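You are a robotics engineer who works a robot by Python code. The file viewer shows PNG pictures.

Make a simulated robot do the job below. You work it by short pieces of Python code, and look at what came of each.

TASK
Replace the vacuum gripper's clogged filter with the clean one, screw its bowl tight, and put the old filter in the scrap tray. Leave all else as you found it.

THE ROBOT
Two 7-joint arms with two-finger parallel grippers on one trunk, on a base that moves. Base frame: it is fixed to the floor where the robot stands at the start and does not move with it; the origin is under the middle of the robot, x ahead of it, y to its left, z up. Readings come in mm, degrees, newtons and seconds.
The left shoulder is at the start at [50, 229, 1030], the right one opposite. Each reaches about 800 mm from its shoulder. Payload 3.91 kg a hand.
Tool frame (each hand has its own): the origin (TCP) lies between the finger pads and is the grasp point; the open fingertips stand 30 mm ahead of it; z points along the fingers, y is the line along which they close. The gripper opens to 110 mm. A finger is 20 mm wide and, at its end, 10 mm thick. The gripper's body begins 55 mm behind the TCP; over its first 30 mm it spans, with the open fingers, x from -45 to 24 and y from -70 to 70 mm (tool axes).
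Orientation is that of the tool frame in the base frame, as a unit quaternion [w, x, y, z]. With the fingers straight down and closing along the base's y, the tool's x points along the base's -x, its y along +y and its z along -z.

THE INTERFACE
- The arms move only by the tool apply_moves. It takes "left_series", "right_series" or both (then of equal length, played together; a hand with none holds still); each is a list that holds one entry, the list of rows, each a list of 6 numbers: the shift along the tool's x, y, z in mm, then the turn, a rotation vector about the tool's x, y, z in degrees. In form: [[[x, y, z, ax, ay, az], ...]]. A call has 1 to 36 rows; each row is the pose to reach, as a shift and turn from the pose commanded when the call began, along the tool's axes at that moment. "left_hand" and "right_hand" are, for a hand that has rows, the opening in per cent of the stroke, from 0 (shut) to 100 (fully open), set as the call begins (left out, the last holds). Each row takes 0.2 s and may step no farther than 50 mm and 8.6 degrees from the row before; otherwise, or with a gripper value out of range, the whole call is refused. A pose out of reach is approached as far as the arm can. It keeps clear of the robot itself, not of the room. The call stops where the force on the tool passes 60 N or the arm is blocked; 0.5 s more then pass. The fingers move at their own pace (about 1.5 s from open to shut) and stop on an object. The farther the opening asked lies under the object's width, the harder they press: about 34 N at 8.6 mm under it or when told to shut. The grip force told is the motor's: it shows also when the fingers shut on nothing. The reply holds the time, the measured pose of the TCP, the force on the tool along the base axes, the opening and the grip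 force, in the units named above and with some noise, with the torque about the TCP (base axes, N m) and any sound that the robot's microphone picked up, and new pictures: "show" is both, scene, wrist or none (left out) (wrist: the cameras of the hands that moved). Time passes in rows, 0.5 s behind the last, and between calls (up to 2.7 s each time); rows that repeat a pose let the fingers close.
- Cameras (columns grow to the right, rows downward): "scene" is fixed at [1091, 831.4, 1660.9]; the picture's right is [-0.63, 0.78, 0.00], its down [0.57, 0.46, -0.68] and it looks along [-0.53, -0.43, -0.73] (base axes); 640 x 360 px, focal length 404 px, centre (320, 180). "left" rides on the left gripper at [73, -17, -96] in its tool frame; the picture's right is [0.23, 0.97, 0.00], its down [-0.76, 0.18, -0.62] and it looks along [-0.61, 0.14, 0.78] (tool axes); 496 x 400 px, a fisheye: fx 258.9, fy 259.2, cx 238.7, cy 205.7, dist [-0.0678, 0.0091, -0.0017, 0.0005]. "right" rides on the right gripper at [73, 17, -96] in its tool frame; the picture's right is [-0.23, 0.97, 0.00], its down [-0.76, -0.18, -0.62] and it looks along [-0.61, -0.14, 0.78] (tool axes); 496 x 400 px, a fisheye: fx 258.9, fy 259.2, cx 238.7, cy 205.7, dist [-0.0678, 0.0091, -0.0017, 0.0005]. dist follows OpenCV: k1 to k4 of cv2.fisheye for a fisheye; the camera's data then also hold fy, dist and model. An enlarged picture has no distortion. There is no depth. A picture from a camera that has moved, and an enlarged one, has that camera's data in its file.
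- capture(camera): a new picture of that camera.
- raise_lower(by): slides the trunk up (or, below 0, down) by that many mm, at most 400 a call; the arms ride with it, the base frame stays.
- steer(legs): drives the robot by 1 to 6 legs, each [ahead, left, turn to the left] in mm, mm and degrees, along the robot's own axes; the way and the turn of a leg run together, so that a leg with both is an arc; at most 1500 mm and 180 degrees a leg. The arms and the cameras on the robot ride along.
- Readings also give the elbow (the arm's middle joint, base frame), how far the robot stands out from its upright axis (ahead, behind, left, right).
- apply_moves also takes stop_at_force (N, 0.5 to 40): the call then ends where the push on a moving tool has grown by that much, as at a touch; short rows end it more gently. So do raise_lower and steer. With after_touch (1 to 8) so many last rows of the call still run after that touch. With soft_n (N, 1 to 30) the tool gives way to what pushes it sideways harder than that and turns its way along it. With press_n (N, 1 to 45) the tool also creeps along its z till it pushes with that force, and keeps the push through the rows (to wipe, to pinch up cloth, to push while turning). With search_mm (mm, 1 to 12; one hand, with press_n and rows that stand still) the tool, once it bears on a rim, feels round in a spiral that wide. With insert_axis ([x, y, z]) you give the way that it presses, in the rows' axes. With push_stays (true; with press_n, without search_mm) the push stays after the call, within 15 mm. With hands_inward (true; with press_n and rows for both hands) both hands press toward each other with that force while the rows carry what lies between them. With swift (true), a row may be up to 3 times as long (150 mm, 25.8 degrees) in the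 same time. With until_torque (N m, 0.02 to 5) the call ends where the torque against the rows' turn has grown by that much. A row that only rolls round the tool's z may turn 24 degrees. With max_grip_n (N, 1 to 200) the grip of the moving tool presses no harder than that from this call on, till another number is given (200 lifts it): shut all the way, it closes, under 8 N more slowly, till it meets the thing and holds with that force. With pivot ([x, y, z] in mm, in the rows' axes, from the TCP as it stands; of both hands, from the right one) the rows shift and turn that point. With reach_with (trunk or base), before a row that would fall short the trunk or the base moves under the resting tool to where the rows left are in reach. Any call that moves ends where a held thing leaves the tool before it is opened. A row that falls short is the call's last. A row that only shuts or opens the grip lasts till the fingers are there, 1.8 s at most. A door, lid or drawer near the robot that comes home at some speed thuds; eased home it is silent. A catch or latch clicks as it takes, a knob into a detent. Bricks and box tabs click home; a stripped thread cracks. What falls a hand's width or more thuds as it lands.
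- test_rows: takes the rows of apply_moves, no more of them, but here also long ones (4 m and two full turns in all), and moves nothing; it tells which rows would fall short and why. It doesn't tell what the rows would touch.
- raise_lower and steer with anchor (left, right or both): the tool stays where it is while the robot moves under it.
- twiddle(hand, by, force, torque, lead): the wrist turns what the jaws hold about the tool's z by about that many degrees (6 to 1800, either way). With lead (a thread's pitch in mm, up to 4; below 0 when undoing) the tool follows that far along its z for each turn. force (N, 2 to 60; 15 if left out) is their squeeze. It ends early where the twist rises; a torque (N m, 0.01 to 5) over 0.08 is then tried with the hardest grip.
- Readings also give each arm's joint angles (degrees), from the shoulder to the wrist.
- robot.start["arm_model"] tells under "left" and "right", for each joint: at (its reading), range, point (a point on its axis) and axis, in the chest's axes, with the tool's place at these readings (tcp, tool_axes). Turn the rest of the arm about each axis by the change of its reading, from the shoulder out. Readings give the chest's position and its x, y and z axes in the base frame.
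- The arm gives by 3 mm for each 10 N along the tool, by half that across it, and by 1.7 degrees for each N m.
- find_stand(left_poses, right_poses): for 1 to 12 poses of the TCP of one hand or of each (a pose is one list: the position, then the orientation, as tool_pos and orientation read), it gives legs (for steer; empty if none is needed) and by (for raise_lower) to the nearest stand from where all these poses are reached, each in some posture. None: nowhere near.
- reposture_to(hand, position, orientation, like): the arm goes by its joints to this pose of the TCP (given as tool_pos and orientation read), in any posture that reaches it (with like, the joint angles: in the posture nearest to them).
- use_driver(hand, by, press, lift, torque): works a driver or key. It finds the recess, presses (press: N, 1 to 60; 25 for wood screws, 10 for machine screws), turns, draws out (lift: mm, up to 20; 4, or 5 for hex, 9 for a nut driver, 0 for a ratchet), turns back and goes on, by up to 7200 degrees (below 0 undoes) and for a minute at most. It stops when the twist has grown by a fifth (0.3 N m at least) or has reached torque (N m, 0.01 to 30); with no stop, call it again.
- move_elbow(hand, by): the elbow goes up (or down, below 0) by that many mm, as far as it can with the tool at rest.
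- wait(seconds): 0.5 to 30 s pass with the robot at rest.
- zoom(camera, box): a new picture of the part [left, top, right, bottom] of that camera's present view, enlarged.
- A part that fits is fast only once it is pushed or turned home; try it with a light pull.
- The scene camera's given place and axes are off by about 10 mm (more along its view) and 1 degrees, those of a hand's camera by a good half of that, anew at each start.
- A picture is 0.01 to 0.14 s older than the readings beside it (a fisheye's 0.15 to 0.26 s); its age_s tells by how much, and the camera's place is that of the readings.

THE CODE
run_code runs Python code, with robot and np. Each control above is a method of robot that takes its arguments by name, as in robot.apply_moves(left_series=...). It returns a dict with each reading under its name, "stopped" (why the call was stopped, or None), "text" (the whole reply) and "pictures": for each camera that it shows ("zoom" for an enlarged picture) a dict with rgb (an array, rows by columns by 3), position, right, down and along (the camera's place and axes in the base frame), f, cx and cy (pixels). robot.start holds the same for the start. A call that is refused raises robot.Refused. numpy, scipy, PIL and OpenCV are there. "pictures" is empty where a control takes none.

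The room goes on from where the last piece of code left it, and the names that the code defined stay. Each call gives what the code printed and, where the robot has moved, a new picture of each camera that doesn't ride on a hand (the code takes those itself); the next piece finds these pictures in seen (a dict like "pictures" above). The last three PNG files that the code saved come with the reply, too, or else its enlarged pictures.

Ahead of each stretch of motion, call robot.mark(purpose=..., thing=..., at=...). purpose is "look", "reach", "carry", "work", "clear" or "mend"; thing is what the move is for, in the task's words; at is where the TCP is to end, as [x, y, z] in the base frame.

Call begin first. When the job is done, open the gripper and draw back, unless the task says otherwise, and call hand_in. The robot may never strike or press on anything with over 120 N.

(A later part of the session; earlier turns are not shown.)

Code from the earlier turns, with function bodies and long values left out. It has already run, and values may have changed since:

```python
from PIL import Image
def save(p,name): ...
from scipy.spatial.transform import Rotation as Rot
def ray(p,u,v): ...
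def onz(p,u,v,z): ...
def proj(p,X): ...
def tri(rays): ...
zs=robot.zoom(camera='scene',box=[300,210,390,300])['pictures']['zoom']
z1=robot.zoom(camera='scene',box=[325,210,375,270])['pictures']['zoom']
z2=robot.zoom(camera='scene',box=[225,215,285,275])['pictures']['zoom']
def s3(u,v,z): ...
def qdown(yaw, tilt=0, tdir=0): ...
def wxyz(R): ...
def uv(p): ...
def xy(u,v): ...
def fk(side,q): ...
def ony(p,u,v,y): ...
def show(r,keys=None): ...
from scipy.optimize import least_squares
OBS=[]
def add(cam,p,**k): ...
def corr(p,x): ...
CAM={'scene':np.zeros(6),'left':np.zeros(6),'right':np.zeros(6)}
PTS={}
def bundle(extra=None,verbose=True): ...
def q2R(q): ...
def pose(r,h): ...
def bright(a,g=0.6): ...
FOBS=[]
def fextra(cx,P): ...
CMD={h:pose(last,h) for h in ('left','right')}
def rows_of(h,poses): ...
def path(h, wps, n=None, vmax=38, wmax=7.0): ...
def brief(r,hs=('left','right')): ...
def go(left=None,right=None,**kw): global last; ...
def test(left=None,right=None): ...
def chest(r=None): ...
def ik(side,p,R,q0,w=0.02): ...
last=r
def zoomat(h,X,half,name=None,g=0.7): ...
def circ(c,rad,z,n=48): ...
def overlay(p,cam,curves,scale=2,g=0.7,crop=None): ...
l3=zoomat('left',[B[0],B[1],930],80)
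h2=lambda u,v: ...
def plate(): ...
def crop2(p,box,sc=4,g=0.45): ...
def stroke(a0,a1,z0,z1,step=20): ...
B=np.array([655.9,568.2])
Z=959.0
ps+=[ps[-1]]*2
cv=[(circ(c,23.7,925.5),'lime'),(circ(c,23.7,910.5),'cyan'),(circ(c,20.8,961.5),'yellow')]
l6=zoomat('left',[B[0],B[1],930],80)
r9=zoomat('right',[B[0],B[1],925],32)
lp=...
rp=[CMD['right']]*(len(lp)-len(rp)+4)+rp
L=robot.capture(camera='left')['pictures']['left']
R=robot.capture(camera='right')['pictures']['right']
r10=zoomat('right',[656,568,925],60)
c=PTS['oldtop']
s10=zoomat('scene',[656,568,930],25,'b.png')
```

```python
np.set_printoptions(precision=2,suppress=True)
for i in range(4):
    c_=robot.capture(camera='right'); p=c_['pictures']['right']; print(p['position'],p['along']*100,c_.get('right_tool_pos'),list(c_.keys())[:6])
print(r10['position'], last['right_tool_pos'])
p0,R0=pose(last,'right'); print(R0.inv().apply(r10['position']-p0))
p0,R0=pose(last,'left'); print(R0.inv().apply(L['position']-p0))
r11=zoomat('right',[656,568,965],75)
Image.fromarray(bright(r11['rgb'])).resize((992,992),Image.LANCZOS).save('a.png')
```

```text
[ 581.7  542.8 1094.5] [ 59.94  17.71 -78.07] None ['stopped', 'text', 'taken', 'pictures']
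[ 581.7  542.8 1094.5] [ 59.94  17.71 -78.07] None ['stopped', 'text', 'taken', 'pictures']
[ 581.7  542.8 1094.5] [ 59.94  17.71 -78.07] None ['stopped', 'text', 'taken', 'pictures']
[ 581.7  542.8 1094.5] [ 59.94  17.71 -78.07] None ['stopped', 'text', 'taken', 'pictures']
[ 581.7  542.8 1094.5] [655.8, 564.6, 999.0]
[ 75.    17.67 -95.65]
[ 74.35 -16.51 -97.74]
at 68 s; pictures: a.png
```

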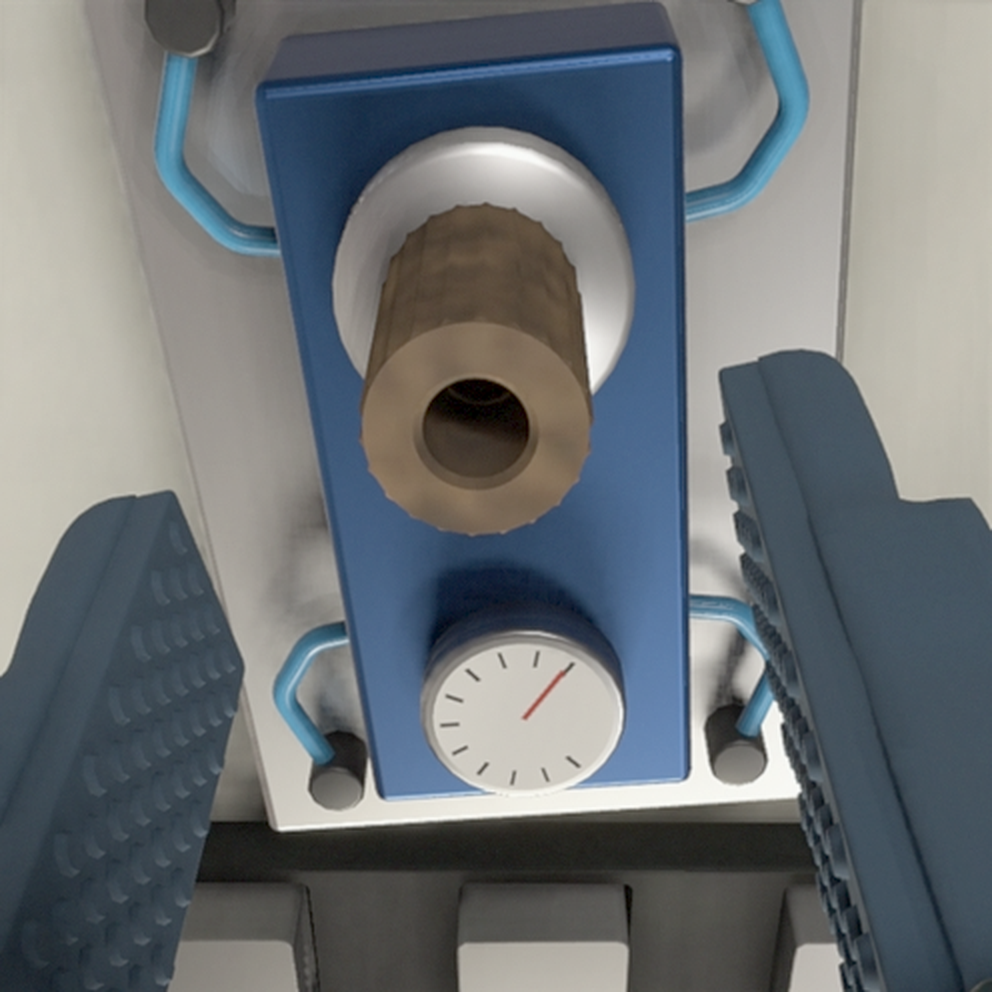

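```python
def mount(h):
    s=1 if h=='right' else -1
    M=np.array([[-0.2281*s,0.9736,0],[-0.7627,-0.1786*s,-0.6216],[-0.6052,-0.142*s,0.7833]]).T
    return np.array([73,17.1*s,-96.]),M
def toolof(h,p):
    t,M=mount(h); Bm=np.array([p['right'],p['down'],p['along']]).T
    Rt=Rot.from_matrix(Bm@np.linalg.inv(M)); return p['position']-Rt.apply(t),Rt
def here(h): return toolof(h,robot.capture(camera=h)['pictures'][h])
print(here('right')[0],here('left')[0])
FOBS=[(h,z)+toolof(h,z)+(X,u,v) for h,z,p0,R0,X,u,v in FOBS]
p0,R0=toolof('right',r11)
for sgn,x,(u,v) in [(-1,10,h2(174,491)),(-1,-10,h2(244,668)),(1,10,h2(720,369))]:
    FOBS.append(('right',r11,p0,R0,np.array([x,sgn*23.6,30.]),u,v))
add('right',r11,oldtop=h2(476,428),gauge=h2(524,716),fFH=h2(740,762),fFL=h2(337,789),bNL=h2(260,96),bNH=h2(678,53),bFH=h2(686,777),pFL=h2(276,828))
add('right',r10,fNL=h2(112,119),fNH=h2(803,57))
add('scene',s10,oldtop=(325,151))
def bundle(verbose=True):
    names=sorted({o[2] for o in OBS}); names=[n for n in names if sum(o[2]==n for o in OBS)>1]
    X0=[tri([ray(o[1],o[3],o[4]) for o in OBS if o[2]==n])[0] for n in names]
    cams=['scene','left','right']
    def res(x):
        cx={c:x[6*i:6*i+6] for i,c in enumerate(cams)}; fp=x[18:21]
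        P={n:x[21+3*i:24+3*i] for i,n in enumerate(names)}
        out=[]
        for c,p,n,u,v in OBS:
            if n in P: out+=list((proj(corr(p,cx[c]),P[n])-[u,v])/max(1.0,p['f']/900))
        for h,z,p0,R0,X,u,v in FOBS:
            Y=X+np.array([np.sign(X[0])*fp[0],np.sign(X[1])*fp[1],fp[2]])
            out+=list((proj(corr(z,cx[h]),p0+R0.apply(Y))-[u,v])/max(1.0,z['f']/600))
        out+=list(cx['scene']/[7,7,12,.7,.7,.7])+list(cx['left']/[4,4,6,.5,.5,.5])+list(cx['right']/[4,4,6,.5,.5,.5])+list(fp/[.5,1,1])
        return np.array(out)
    s=least_squares(res,np.r_[np.zeros(21),np.ravel(X0)],loss='soft_l1',f_scale=1.5)
    sd=np.sqrt(np.diag(np.linalg.inv(s.jac.T@s.jac)))
    for i,c in enumerate(cams): CAM[c]=s.x[6*i:6*i+6]
    for i,n in enumerate(names):
        PTS[n]=s.x[21+3*i:24+3*i]
        if verbose: print(n,PTS[n],sd[21+3*i:24+3*i])
    print({c:np.round(v,2).tolist() for c,v in CAM.items()},'finger',s.x[18:21],'rms',np.sqrt(np.mean(s.fun**2)),'max',np.abs(s.fun).max())
    return s
s=bundle()
print(onz(corr(r11,CAM['right']),*h2(476,428),PTS['oldtop'][2]), onz(corr(l3,CAM['left']),*h2(481,608),PTS['oldtop'][2]))
```

```text
[653.99 564.17 998.82] [ 600.2   751.35 1039.97]
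bFH [723.15 618.98 902.16] [1.25 0.61 1.89]
bNH [625.36 581.7  900.99] [0.5  0.33 1.42]
bNL [642.11 536.35 902.89] [0.51 0.27 1.4 ]
fFH [727.41 631.37 887.45] [0.76 0.41 1.48]
fFL [751.68 567.63 888.46] [0.6  0.27 1.32]
fNH [615.02 586.52 889.05] [0.48 0.55 1.49]
fNL [639.67 524.2  887.83] [0.49 0.27 1.32]
gauge [712.49 589.28 911.88] [0.61 0.3  1.34]
mFH [824.69 451.62 850.67] [0.85 0.46 1.58]
mFL [842.54 363.72 850.12] [1.   0.45 1.7 ]
mNH [668.24 420.28 848.02] [0.7  0.54 1.42]
newtop [785.06 398.1  886.61] [0.81 0.39 1.56]
oldtop [655.89 567.36 946.22] [0.51 0.27 1.29]
pFH [737.26 650.96 878.25] [0.81 0.49 1.6 ]
pFL [773.66 559.84 876.42] [0.66 0.29 1.34]
pNH [594.28 596.35 876.12] [0.52 0.36 1.39]
pNL [629.38 504.92 876.18] [0.53 0.4  1.36]
{'scene': [3.45, 3.8, 6.52, -1.04, 0.19, 0.65], 'left': [-1.19, -1.6, 0.6, 1.05, -0.55, -0.62], 'right': [3.87, 4.01, 10.27, 0.37, -0.38, -0.22]} finger [-0.26  0.5  -0.25] rms 1.8100330080820954 max 8.930773240151325
[654.99 565.19 946.22] [655.85 567.75 946.22]
at 68 s; pictures: none, as the robot has not moved
```

```python
z1b=robot.zoom(camera='scene',box=[325,210,375,270])['pictures']['zoom']
print(z1b['cx'],z1['cx'],z1b['cy'],z1['cy'])
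a=z1['rgb'].mean(2); b=z1b['rgb'].mean(2)
Image.fromarray(np.dstack([a,b,b]).astype(np.uint8)).resize((1280,720),Image.LANCZOS).save('a.png')
zsb=robot.zoom(camera='scene',box=[300,210,390,300])['pictures']['zoom']
a=zs['rgb'].mean(2); b=zsb['rgb'].mean(2)
Image.fromarray(np.dstack([a,b,b]).astype(np.uint8)).resize((1280,720),Image.LANCZOS).save('b.png')
```

```text
140.0 140.0 -180.0 -180.0
at 68 s; pictures: a.png, b.png
```

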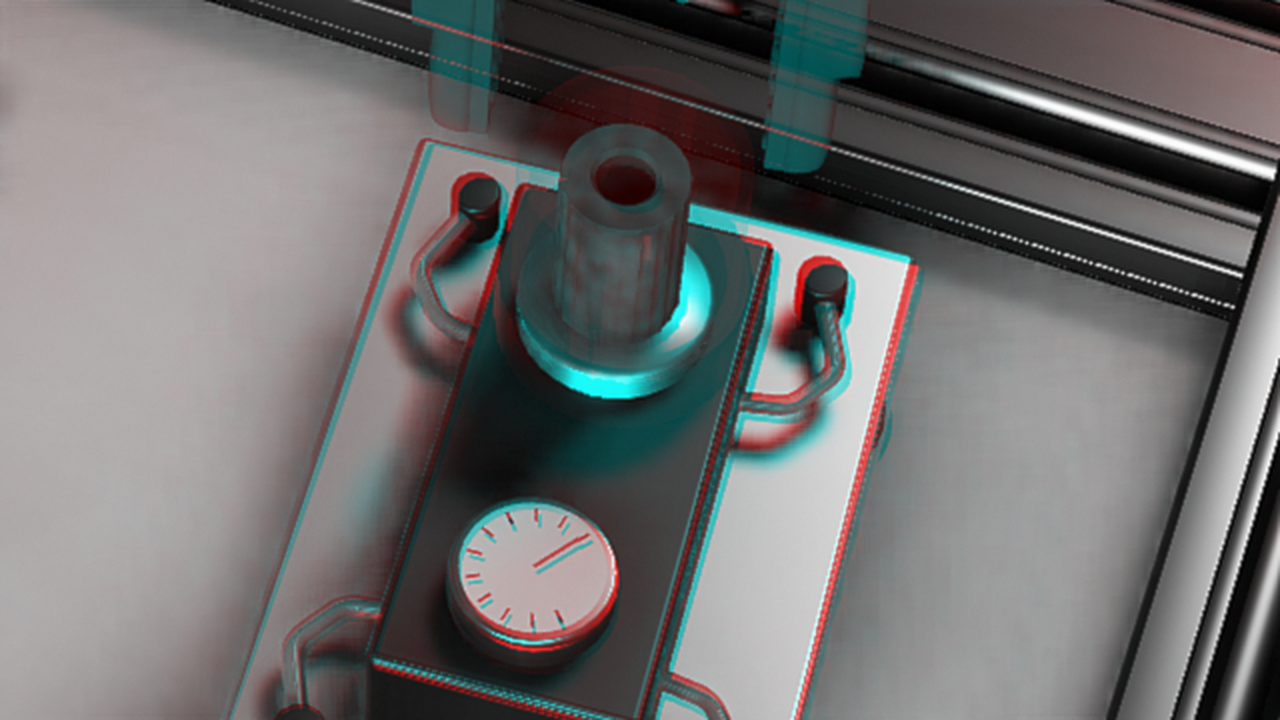

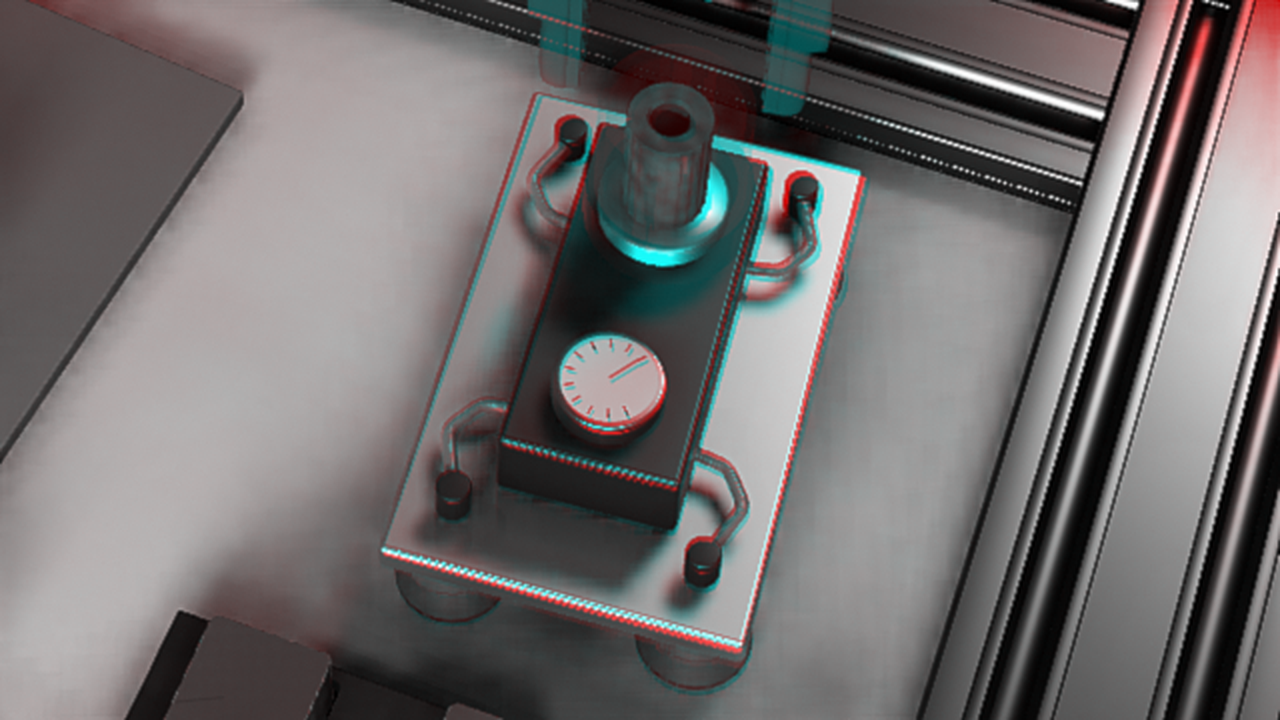

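```python
OBS=[(c,p,(n+'2' if any(p is q for q in (r10,r11,s10)) else n),u,v) for c,p,n,u,v in OBS]
s=bundle()
print(onz(corr(r11,CAM['right']),*h2(476,428),PTS['oldtop'][2]), onz(corr(l3,CAM['left']),*h2(481,608),PTS['oldtop'][2]), onz(corr(s10,CAM['scene']),325,151,PTS['oldtop'][2]))
print(onz(corr(r11,CAM['right']),*h2(524,716),PTS['gauge'][2]))
c=onz(corr(r11,CAM['right']),*h2(476,428),PTS['oldtop'][2])
overlay(r10,'right',[(circ(c,11.8,c[2]),'red'),(circ(c,18.5,910),'lime'),(circ(c,11.8,910),'cyan'),(circ(c,5.5,c[2]),'yellow')]).save('a.png')
```

```text
bFH [723.95 619.89 902.28] [1.26 0.61 1.77]
bNH [625.43 582.58 901.17] [0.42 0.27 1.33]
bNL [642.09 537.03 903.08] [0.44 0.22 1.29]
fFH [727.75 631.98 888.2 ] [0.77 0.42 1.36]
fFL [751.27 568.03 889.71] [0.55 0.27 1.2 ]
fNH [615.29 588.51 888.65] [0.45 0.52 1.4 ]
fNL [639.5  525.   888.77] [0.42 0.21 1.21]
gauge [712.61 589.89 912.56] [0.56 0.27 1.22]
mFH [824.49 451.55 851.58] [0.81 0.44 1.49]
mFL [842.19 363.55 851.11] [0.96 0.43 1.61]
mNH [667.81 420.44 849.47] [0.65 0.53 1.3 ]
newtop [784.72 397.95 887.49] [0.76 0.37 1.47]
oldtop [655.93 568.06 946.51] [0.44 0.2  1.19]
oldtop2 [654.89 564.94 945.86] [0.62 0.26 1.6 ]
pFH [737.47 651.49 879.  ] [0.76 0.47 1.48]
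pFL [773.23 560.27 877.69] [0.62 0.32 1.21]
pNH [594.15 597.01 876.76] [0.43 0.37 1.28]
pNL [629.06 505.55 877.24] [0.43 0.29 1.21]
{'scene': [2.53, 2.91, 4.8, -1.06, 0.29, 0.78], 'left': [-0.91, -1.73, -0.14, 0.89, -0.51, -0.48], 'right': [3.53, 3.82, 8.91, 0.29, -0.34, -0.16]} finger [-0.19  0.92 -0.15] rms 0.8228878683902853 max 4.020344851292407
[654.6  564.84 946.51] [655.8  568.11 946.51] [654.9  566.02 946.51]
[711.35 587.88 912.56]
at 68 s; pictures: a.png
```

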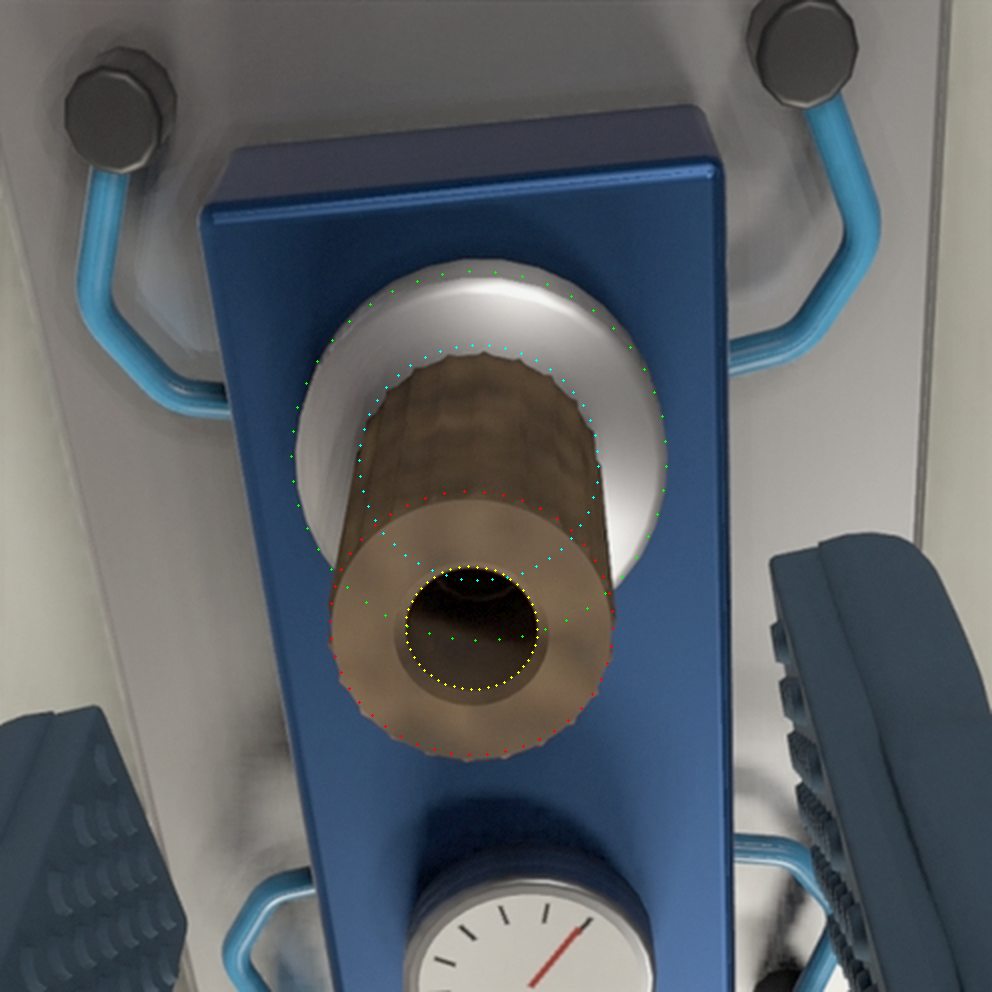

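```python
CMD['right']=(here('right')[0],qdown(30))
F=np.array([654.8,565.1]); ZF=953.0
robot.mark(purpose='reach',thing="the old filter",at=[F[0],F[1],ZF])
r=go(right=path('right',[([F[0],F[1],ZF],qdown(30))],vmax=18),right_hand=36)
print(here('right')[0])
r12=zoomat('right',[F[0],F[1],935],70)
overlay(r12,'right',[(circ(F,11.8,946.3),'red'),(circ(F,18.5,910.5),'lime')]).save('a.png')
r=go(right=[CMD['right']]*4,right_hand=0,max_grip_n=20)
r13=zoomat('right',[F[0],F[1],935],70); hold_old=here('right'); print(hold_old[0])
overlay(r13,'right',[(circ(F,11.8,946.3),'red'),(circ(F,18.5,910.5),'lime')]).save('b.png')
robot.mark(purpose='work',thing="the old filter (pull it off its stub)",at=[F[0],F[1],ZF+40])
r=go(right=[(np.array([F[0],F[1],ZF+d]),qdown(30)) for d in (1.5,4,8,13,18,23,28,33,38)],stop_at_force=6)
r14=zoomat('right',[F[0],F[1],935],70,'c.png')
```

```text
right pos [655.0, 565.0, 953.3] q [0.001, -0.257, 0.966, -0.001] F [0.3, 0.1, -0.7] M [0.01, 0.02, -0.04] w 39.5 g 0.0 j [94.8, -10.6, -96.2, 50.0, -82.1, 87.7, -133.7]
t 69.0 stopped None
  > right joints allow a turn about the tool's z of: [310.0, -30.0]
  > stops so far: 1
[654.37 564.68 952.62]
right pos [655.1, 565.9, 953.3] q [0.001, -0.257, 0.966, -0.001] F [0.0, -0.9, -0.4] M [-0.01, 0.02, -0.02] w 22.9 g 18.0 j [94.8, -10.6, -96.1, 50.0, -82.0, 87.8, -133.8]
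t 70.8 stopped None
  > right joints allow a turn about the tool's z of: [310.0, -30.0]
  > stops so far: 1
[655.23 565.35 953.92]
right pos [654.3, 566.4, 991.4] q [0.001, -0.257, 0.966, -0.001] F [0.2, 0.4, 0.2] M [0.03, 0.0, 0.04] w 22.9 g 18.5 j [98.4, -11.2, -94.0, 48.5, -80.3, 91.3, -134.5]
t 73.0 stopped None
  > right joints allow a turn about the tool's z of: [310.0, -30.0]
  > stops so far: 1
at 73 s; pictures: scene, a.png, b.png, c.png
```

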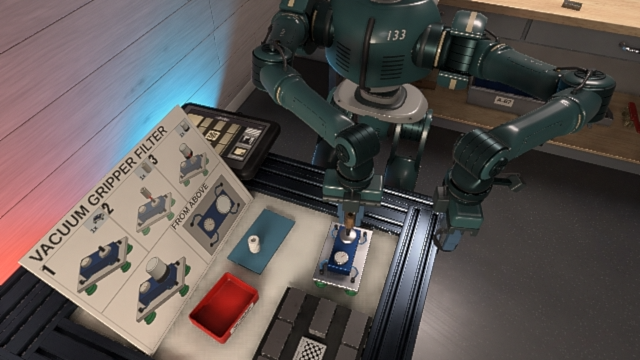

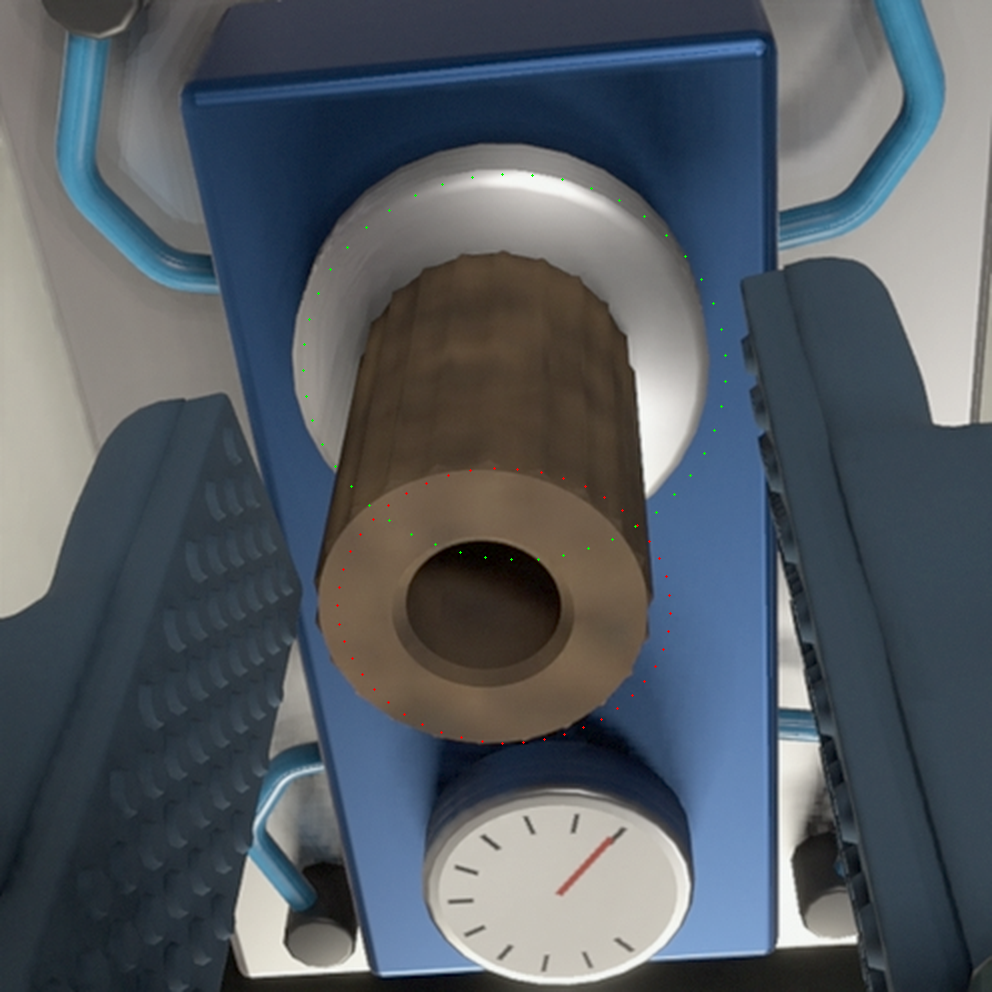

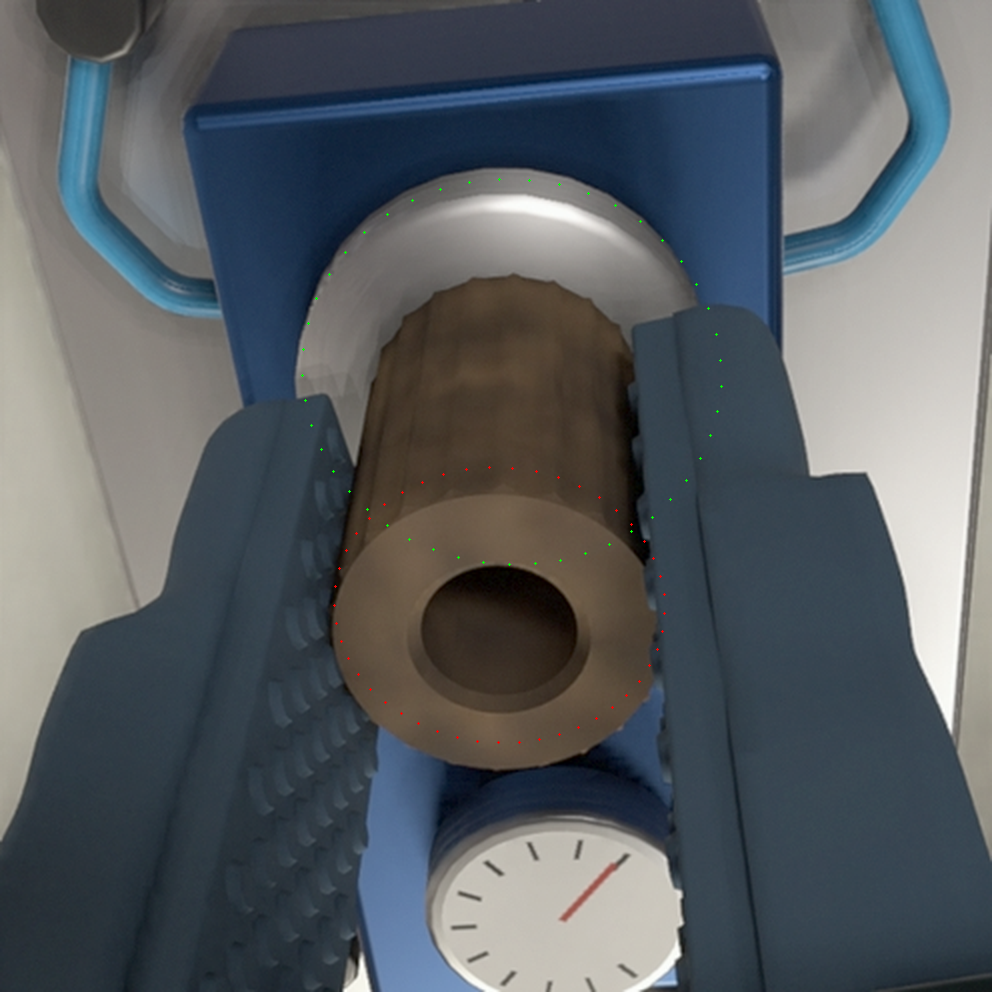

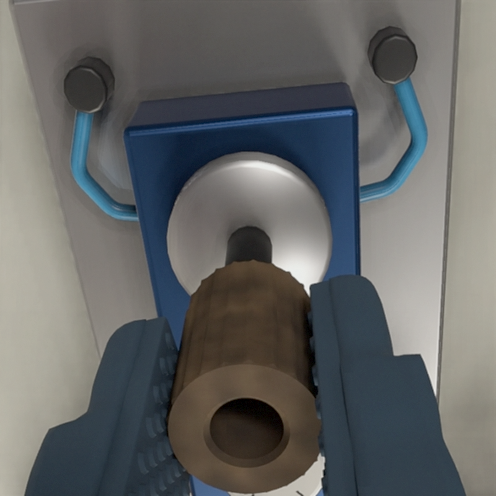

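```python
s11=zoomat('scene',[655,565,930],22)
overlay(s11,'scene',[(circ(F,5,930,24),'red'),(circ(F,18.5,910.5),'lime'),(circ(F,11.8,948.5),'cyan')]).save('a.png')
st=robot.zoom(camera='scene',box=[180,265,270,350])['pictures']['zoom']; save(st,'b.png')
for tl in (18,22,26):
    Rt=qdown(12,tl,15)
    rp=path('right',[([675,558,1003],qdown(29,1,15)),([850,462,965],Rt),([898,450,892],Rt)]); test(right=rp)
    q,e,el=ik('right',[898,450,892],Rt,np.array(last['right_joint angles'])); print(q,e,el,uv(el))
```

```text
right hand would fall short: row 10, 11, 12 (row 10: the arm is stretched; short by 27.0 mm and 0.0 degrees; no clear posture reaches the last pose from here; it does with the base 100.0 mm ahead and 0.0 to the left; it does with the tool turned by [24.0, -17.0, 6.0] degrees about the base axes; with reach_with the robot looks for a place from which the rows are in reach)
[  84.97  -10.09 -100.4     7.56  -87.57   63.58 -156.87] 13.887550169948348 [ 563.99  276.48 1099.28] [  52.74 -435.93]
right hand would fall short: row 11, 12 (row 11: the arm is stretched; short by 16.0 mm and 0.0 degrees; no clear posture reaches the last pose from here; it does with the base 100.0 mm ahead and 0.0 to the left; it does with the tool turned by [24.0, -17.0, 8.0] degrees about the base axes; with reach_with the robot looks for a place from which the rows are in reach)
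[  84.71  -10.37 -101.25    7.62  -88.38   61.42 -155.86] 5.816467624544325 [ 563.11  277.7  1097.67] [  52.26 -434.5 ]
every row is in reach
[  85.61   -5.33 -102.73   18.82  -92.11   58.61 -147.98] 0.03151280523890749 [ 576.07  253.42 1101.45] [  57.42 -461.54]
at 73 s; pictures: scene, a.png, b.png
```

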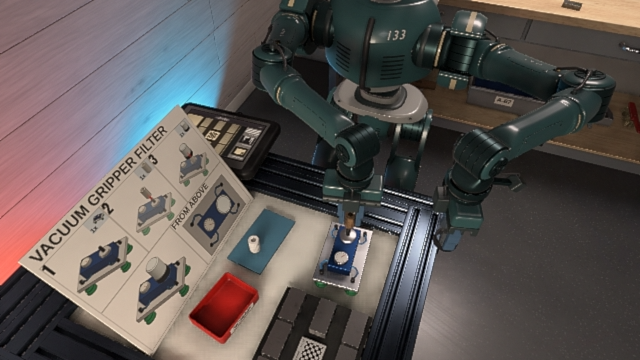

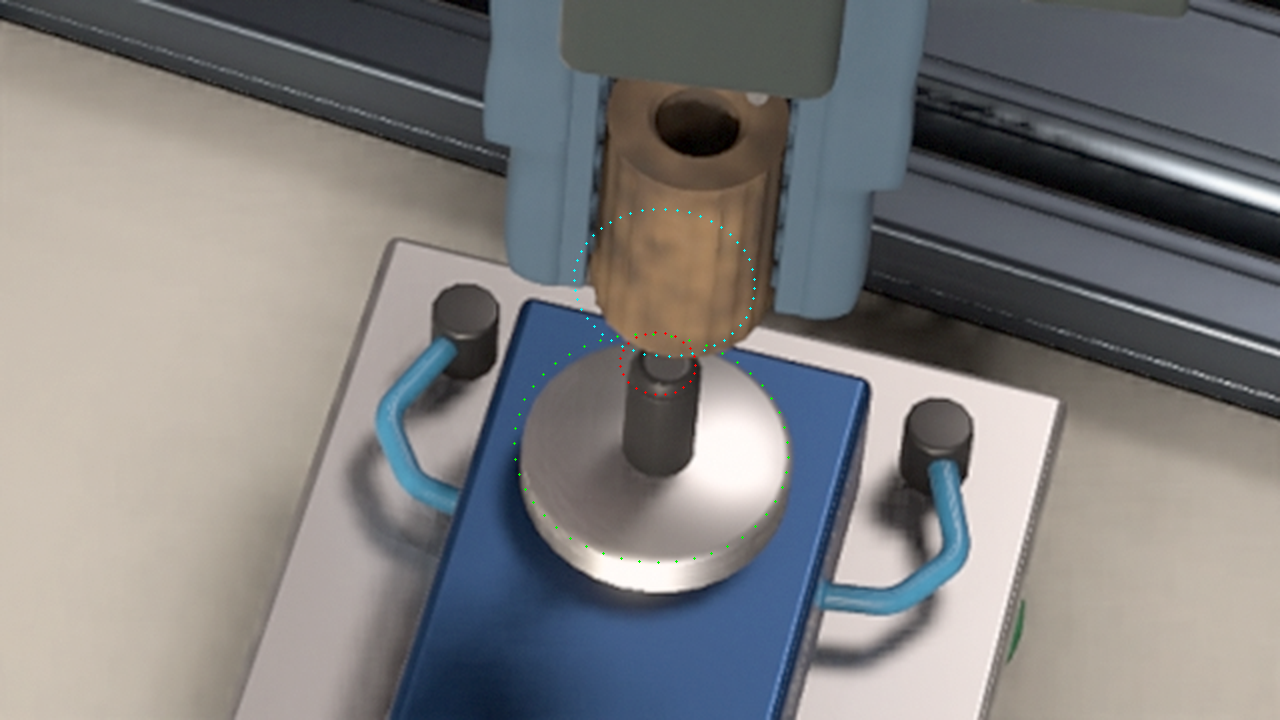

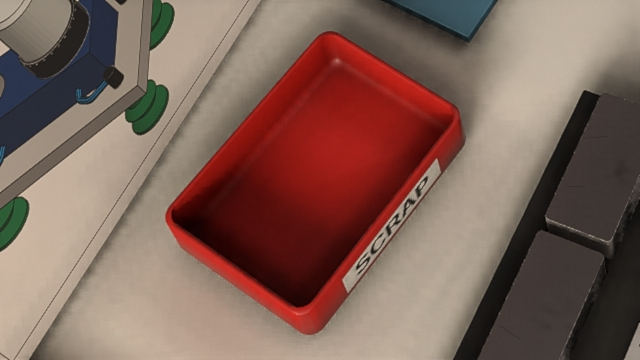

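```python
stc=corr(st,CAM['scene'])
print([onz(stc,u,v,870) for u,v in [(327,28),(463,110),(305,318),(162,214)]])
RT=qdown(12,28,15)
robot.mark(purpose='carry',thing="the old filter to the scrap tray",at=[897,449,892])
rp=path('right',[([690,550,1000],qdown(28,3,15)),([835,468,965],qdown(14,26,15)),([885,451,935],RT),([896,449,912],RT)],vmax=34); test(right=rp)
r=go(right=rp)
R=robot.capture(camera='right')['pictures']['right']; Image.fromarray(bright(R['rgb'])).resize((992,800),Image.LANCZOS).save('a.png')
st2=robot.zoom(camera='scene',box=[170,210,330,350])['pictures']['zoom']; Image.fromarray(bright(st2['rgb'])).resize((1280,720),Image.LANCZOS).save('b.png')
```

```text
[array([872.03, 399.57, 870.  ]), array([861.94, 486.31, 870.  ]), array([980.29, 500.64, 870.  ]), array([988.54, 410.51, 870.  ])]
every row is in reach
right pos [898.3, 451.1, 913.0] q [0.24, -0.1, 0.965, 0.036] F [0.3, -0.3, -0.8] M [0.05, 0.01, 0.03] w 22.9 g 18.0 j [87.9, -0.8, -100.7, 28.6, -97.6, 59.3, -141.7]
t 76.1 stopped None
  > right joints allow a turn about the tool's z of: [310.0, -30.0]
  > stops so far: 1
at 76 s; pictures: scene, a.png, b.png
```

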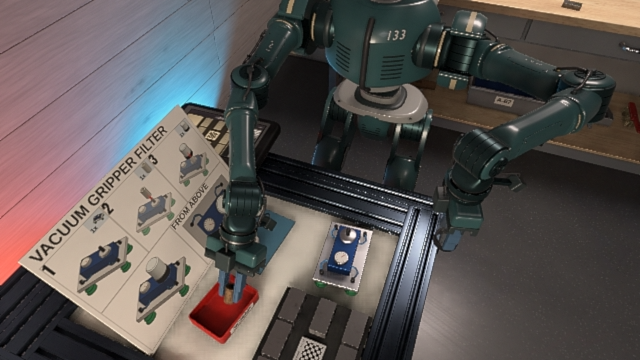

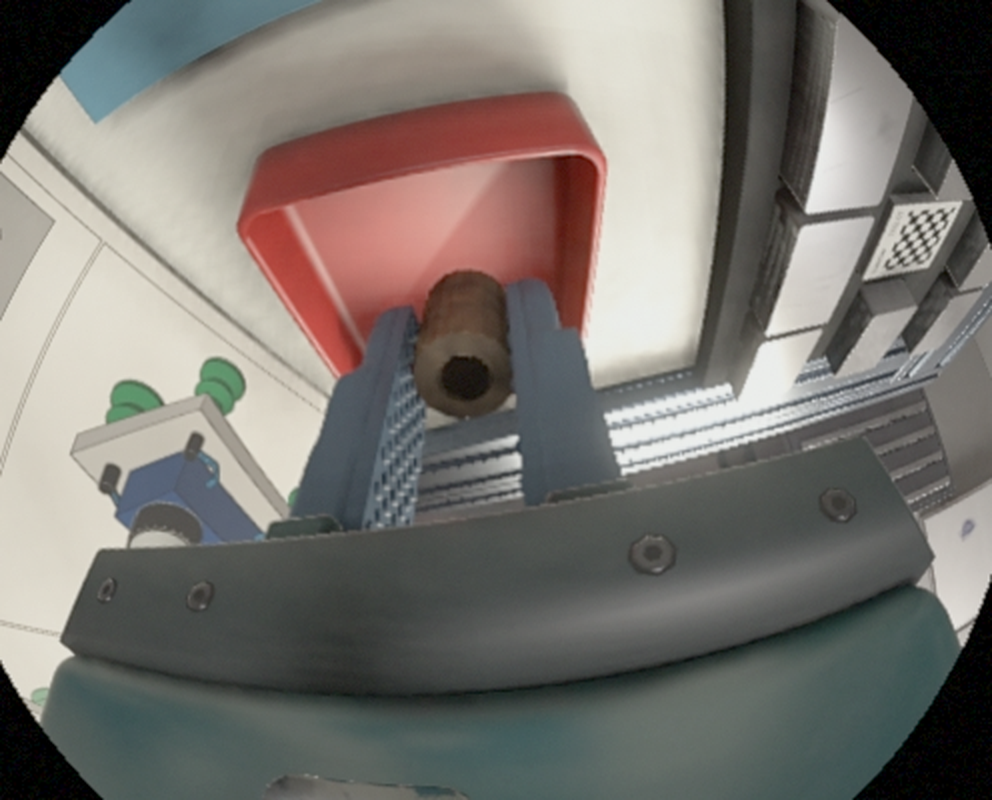

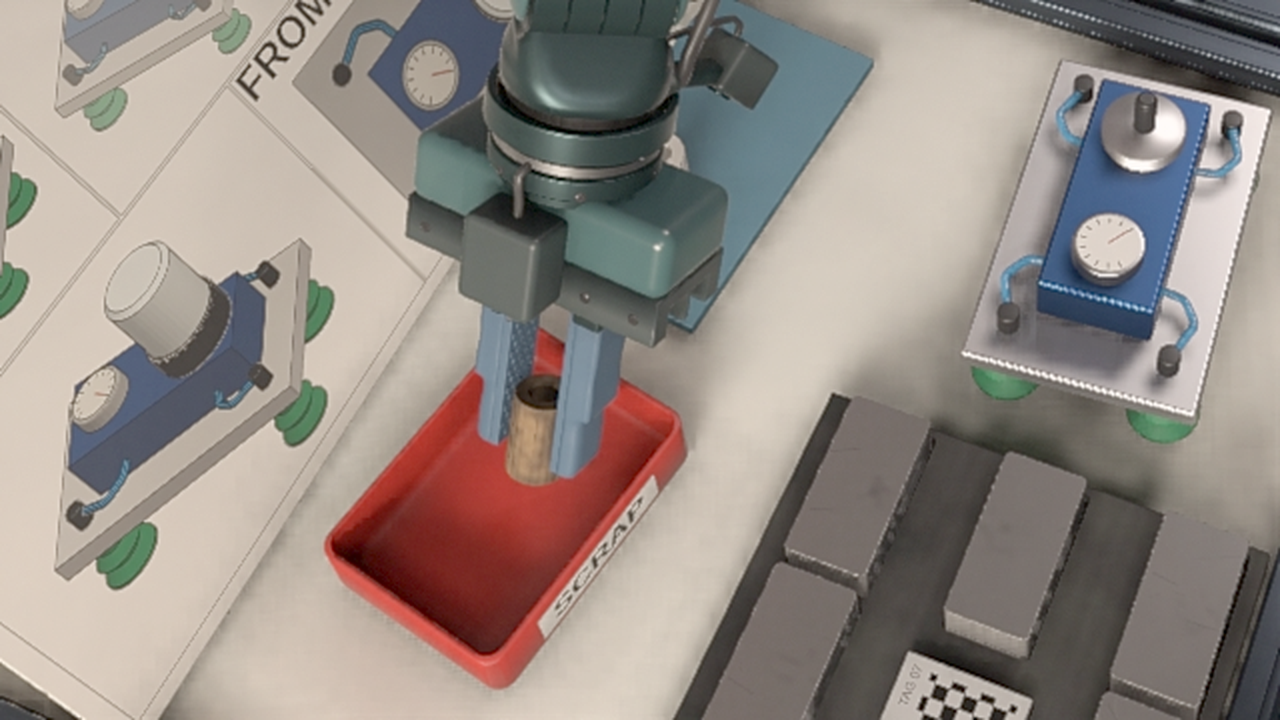

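```python
robot.mark(purpose='carry',thing="the old filter down into the scrap tray",at=[896,449,890])
r=go(right=[(np.array([896,449,z]),RT) for z in (907,902,897,893,890,887)],stop_at_force=3)
print(here('right')[0])
```

```text
right pos [897.5, 450.7, 889.3] q [0.24, -0.1, 0.965, 0.036] F [0.8, -0.6, 1.5] M [-0.01, -0.04, -0.04] w 22.9 g 18.2 j [85.5, -1.6, -101.2, 27.0, -98.2, 57.1, -141.8]
t 77.7 stopped None
  > right joints allow a turn about the tool's z of: [310.0, -30.0]
  > stops so far: 1
[896.51 448.93 889.12]
at 78 s; pictures: scene
```

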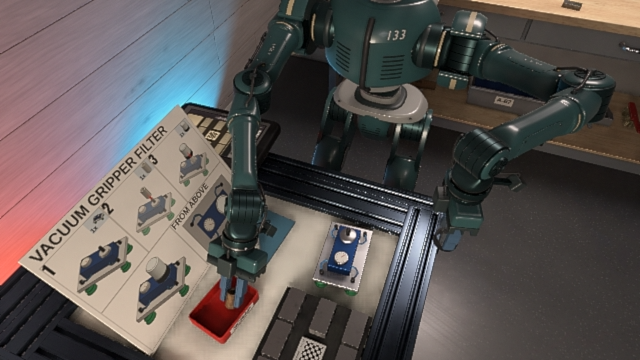

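```python
robot.mark(purpose='clear',thing="the old filter in the scrap tray",at=[880,446,935])
r=go(right=[CMD['right']]*2,right_hand=38)
N=PTS['newtop'][:2]-[0.5,0.5]
robot.mark(purpose='reach',thing="the clean filter",at=[N[0],N[1],894])
rp=path('right',[([884,446,925],RT),([850,432,955],qdown(17,20,15)),([795,402,955],qdown(29,2,15)),([N[0],N[1],935],qdown(30))],vmax=30)
r=go(right=rp)
print(here('right')[0])
r15=zoomat('right',[N[0],N[1],880],60)
overlay(r15,'right',[(circ(PTS['newtop'],11.8,887.2),'red'),(circ(PTS['newtop'],11.8,851),'lime')]).save('a.png')
st2=robot.zoom(camera='scene',box=[170,210,330,350])['pictures']['zoom']; Image.fromarray(bright(st2['rgb'])).resize((1280,720),Image.LANCZOS).save('b.png')
```

```text
right pos [896.1, 449.9, 887.4] q [0.24, -0.1, 0.965, 0.036] F [-0.3, 0.0, 1.5] M [0.04, 0.01, -0.02] w 41.9 g 0.2 j [85.4, -1.6, -101.2, 27.0, -98.2, 57.0, -141.7]
t 78.4 stopped None
  > right joints allow a turn about the tool's z of: [310.0, -30.0]
  > stops so far: 1
right pos [784.6, 399.8, 935.1] q [0.002, -0.258, 0.966, 0.0] F [0.0, 0.2, 0.0] M [0.01, -0.04, -0.02] w 41.9 g 0.1 j [94.0, 12.8, -99.4, 54.3, -82.0, 85.3, -153.2]
t 80.8 stopped None
  > right joints allow a turn about the tool's z of: [330.0, -10.0]
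  > stops so far: 1
[785.06 399.23 934.93]
at 81 s; pictures: scene, a.png, b.png
```

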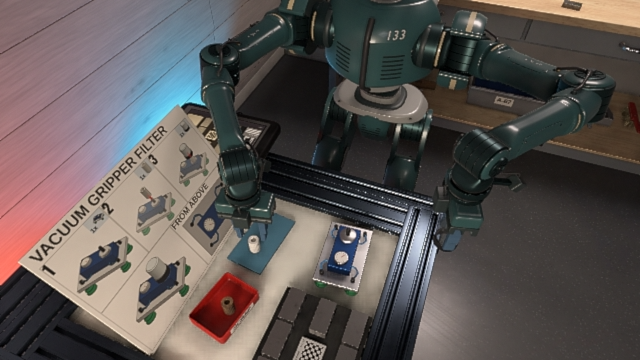

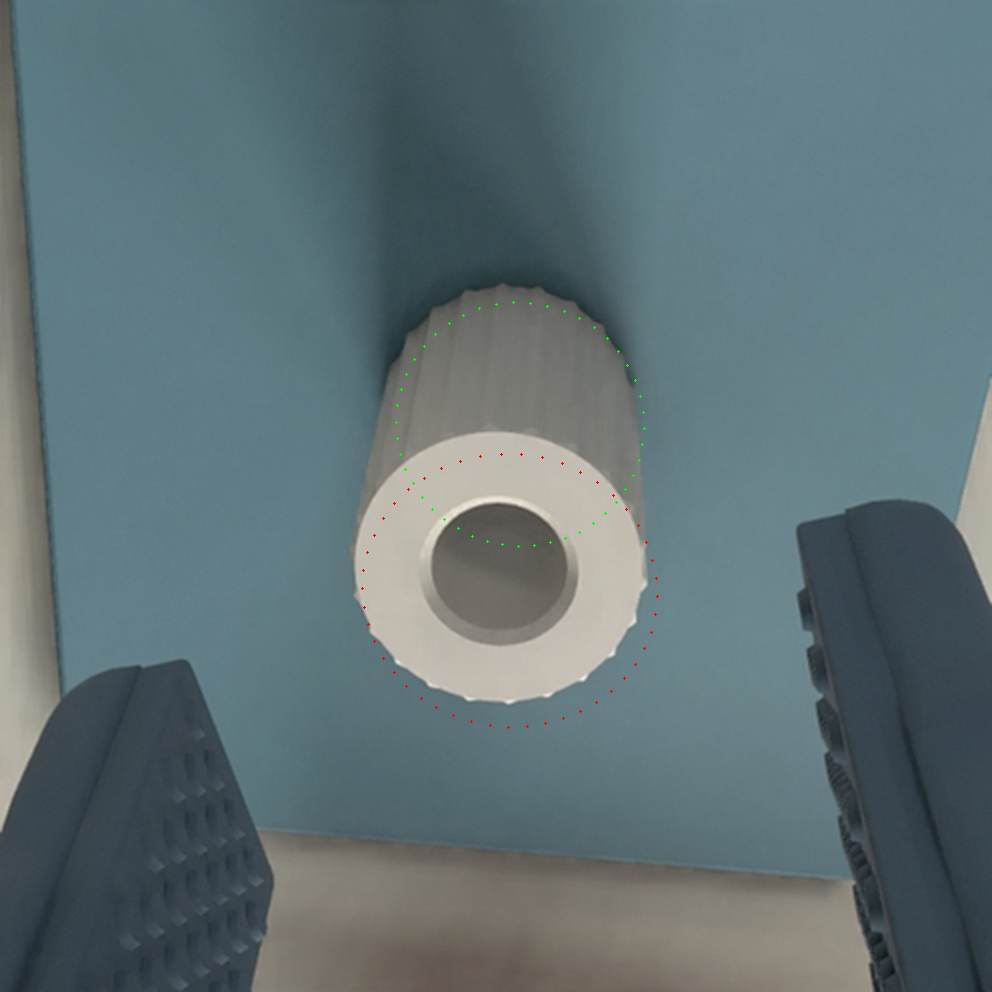

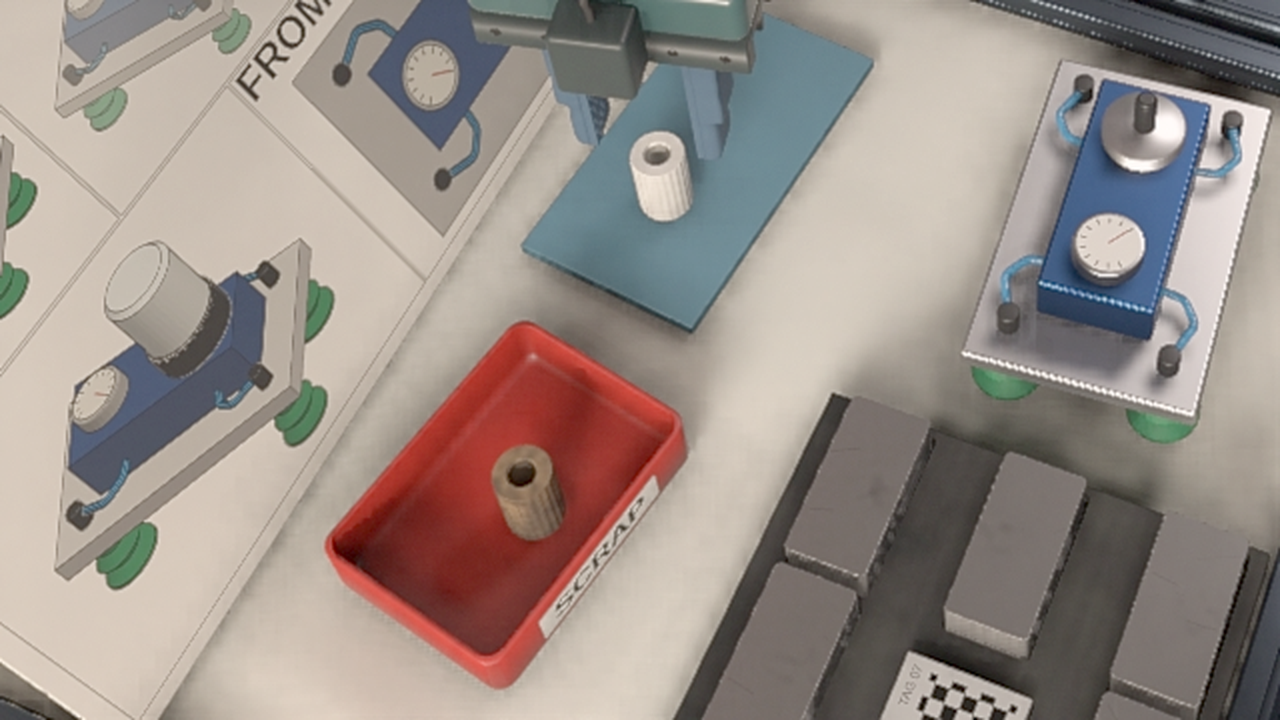

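```python
def intool(h,p):
    # picture with the camera's pose given in the tool frame (no reading noise), calibrated
    t,M=mount(h); q=dict(p); q['position']=t; q['right'],q['down'],q['along']=M.T
    return corr(q,CAM[h])
from scipy.ndimage import map_coordinates, gaussian_filter
from scipy.optimize import minimize
def fitcirc(pc,pts,rad=None,z=None,c0=(0,0,20),r0=11):
    # circle with its normal along the picture's frame z, through the pixel points
    def f(x):
        zz=z if z is not None else x[2]; rr=rad if rad is not None else x[3]
        return np.r_[[np.linalg.norm(onz(pc,u,v,zz)[:2]-x[:2])-rr for u,v in pts],1e-4*(x[2]-c0[2]),1e-4*(x[3]-r0)]
    s=least_squares(f,np.r_[c0,r0]); x=s.x
    if z is not None: x[2]=z
    if rad is not None: x[3]=rad
    return x,np.abs(s.fun).max()
t15=intool('right',r15); t13=intool('right',r13); t12=intool('right',r12); t10=intool('right',r10)
print('new chamfer',fitcirc(t15,[h2(420,570),h2(578,572),h2(497,496),h2(500,645)],z=48))
print('old chamfer hover',fitcirc(t10,[h2(394,632),h2(548,632),h2(472,562),h2(470,704)],z=52.5))
print('old chamfer open',fitcirc(t12,[h2(393,610),h2(574,608),h2(484,534),h2(484,687)],z=6.7))
print('old chamfer held',fitcirc(t13,[h2(407,635),h2(591,634),h2(499,558),h2(499,712)],z=6.7))
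z2b=robot.zoom(camera='scene',box=[225,215,285,275])['pictures']['zoom']
a=z2['rgb'].mean(2); b=z2b['rgb'].mean(2)
Image.fromarray(np.dstack([a,b,b]).astype(np.uint8)).save('a.png')
```

```text
new chamfer (array([ 3.27, -1.14, 48.  ,  6.31]), np.float64(0.021466047777325414))
old chamfer hover (array([-1.26,  0.28, 52.5 ,  6.42]), np.float64(0.024945641905970817))
old chamfer open (array([-0.43, -1.31,  6.7 ,  6.52]), np.float64(0.07112573639018471))
old chamfer held (array([-0.91, -0.32,  6.7 ,  6.64]), np.float64(0.04307140276760446))
at 81 s; pictures: a.png
```

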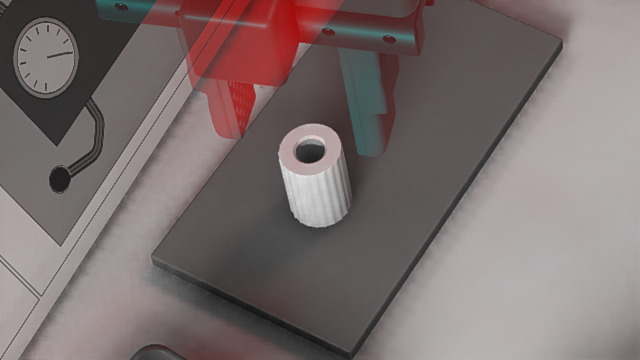

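```python
N=CMD['right'][0][:2]+[-1.35,-2.8]; ZN=892.5
robot.mark(purpose='reach',thing="the clean filter",at=[N[0],N[1],ZN])
r=go(right=path('right',[([N[0],N[1],915],qdown(30)),([N[0],N[1],ZN],qdown(30))],vmax=18),right_hand=34)
r16=zoomat('right',[N[0],N[1],875],70); Image.fromarray(bright(r16['rgb'])).resize((992,992),Image.LANCZOS).save('a.png')
r=go(right=[CMD['right']]*4,right_hand=0,max_grip_n=16)
r17=zoomat('right',[N[0],N[1],875],70); Image.fromarray(bright(r17['rgb'])).resize((992,992),Image.LANCZOS).save('b.png')
print(here('right')[0])
```

```text
right pos [782.9, 396.7, 892.1] q [0.001, -0.258, 0.966, 0.0] F [0.1, -0.3, 0.4] M [0.01, 0.0, 0.0] w 37.2 g 0.2 j [90.1, 13.0, -100.6, 54.3, -83.9, 81.4, -153.2]
t 82.1 stopped None
  > right joints allow a turn about the tool's z of: [330.0, -10.0]
  > stops so far: 1
right pos [782.9, 396.8, 892.1] q [0.001, -0.258, 0.966, 0.0] F [-0.4, -0.1, 0.1] M [0.0, -0.03, 0.03] w 23.3 g 17.1 j [90.1, 13.0, -100.6, 54.4, -83.9, 81.4, -153.2]
t 83.9 stopped None
  > right joints allow a turn about the tool's z of: [330.0, -10.0]
  > stops so far: 1
[782.75 395.46 894.46]
at 84 s; pictures: scene, a.png, b.png
```

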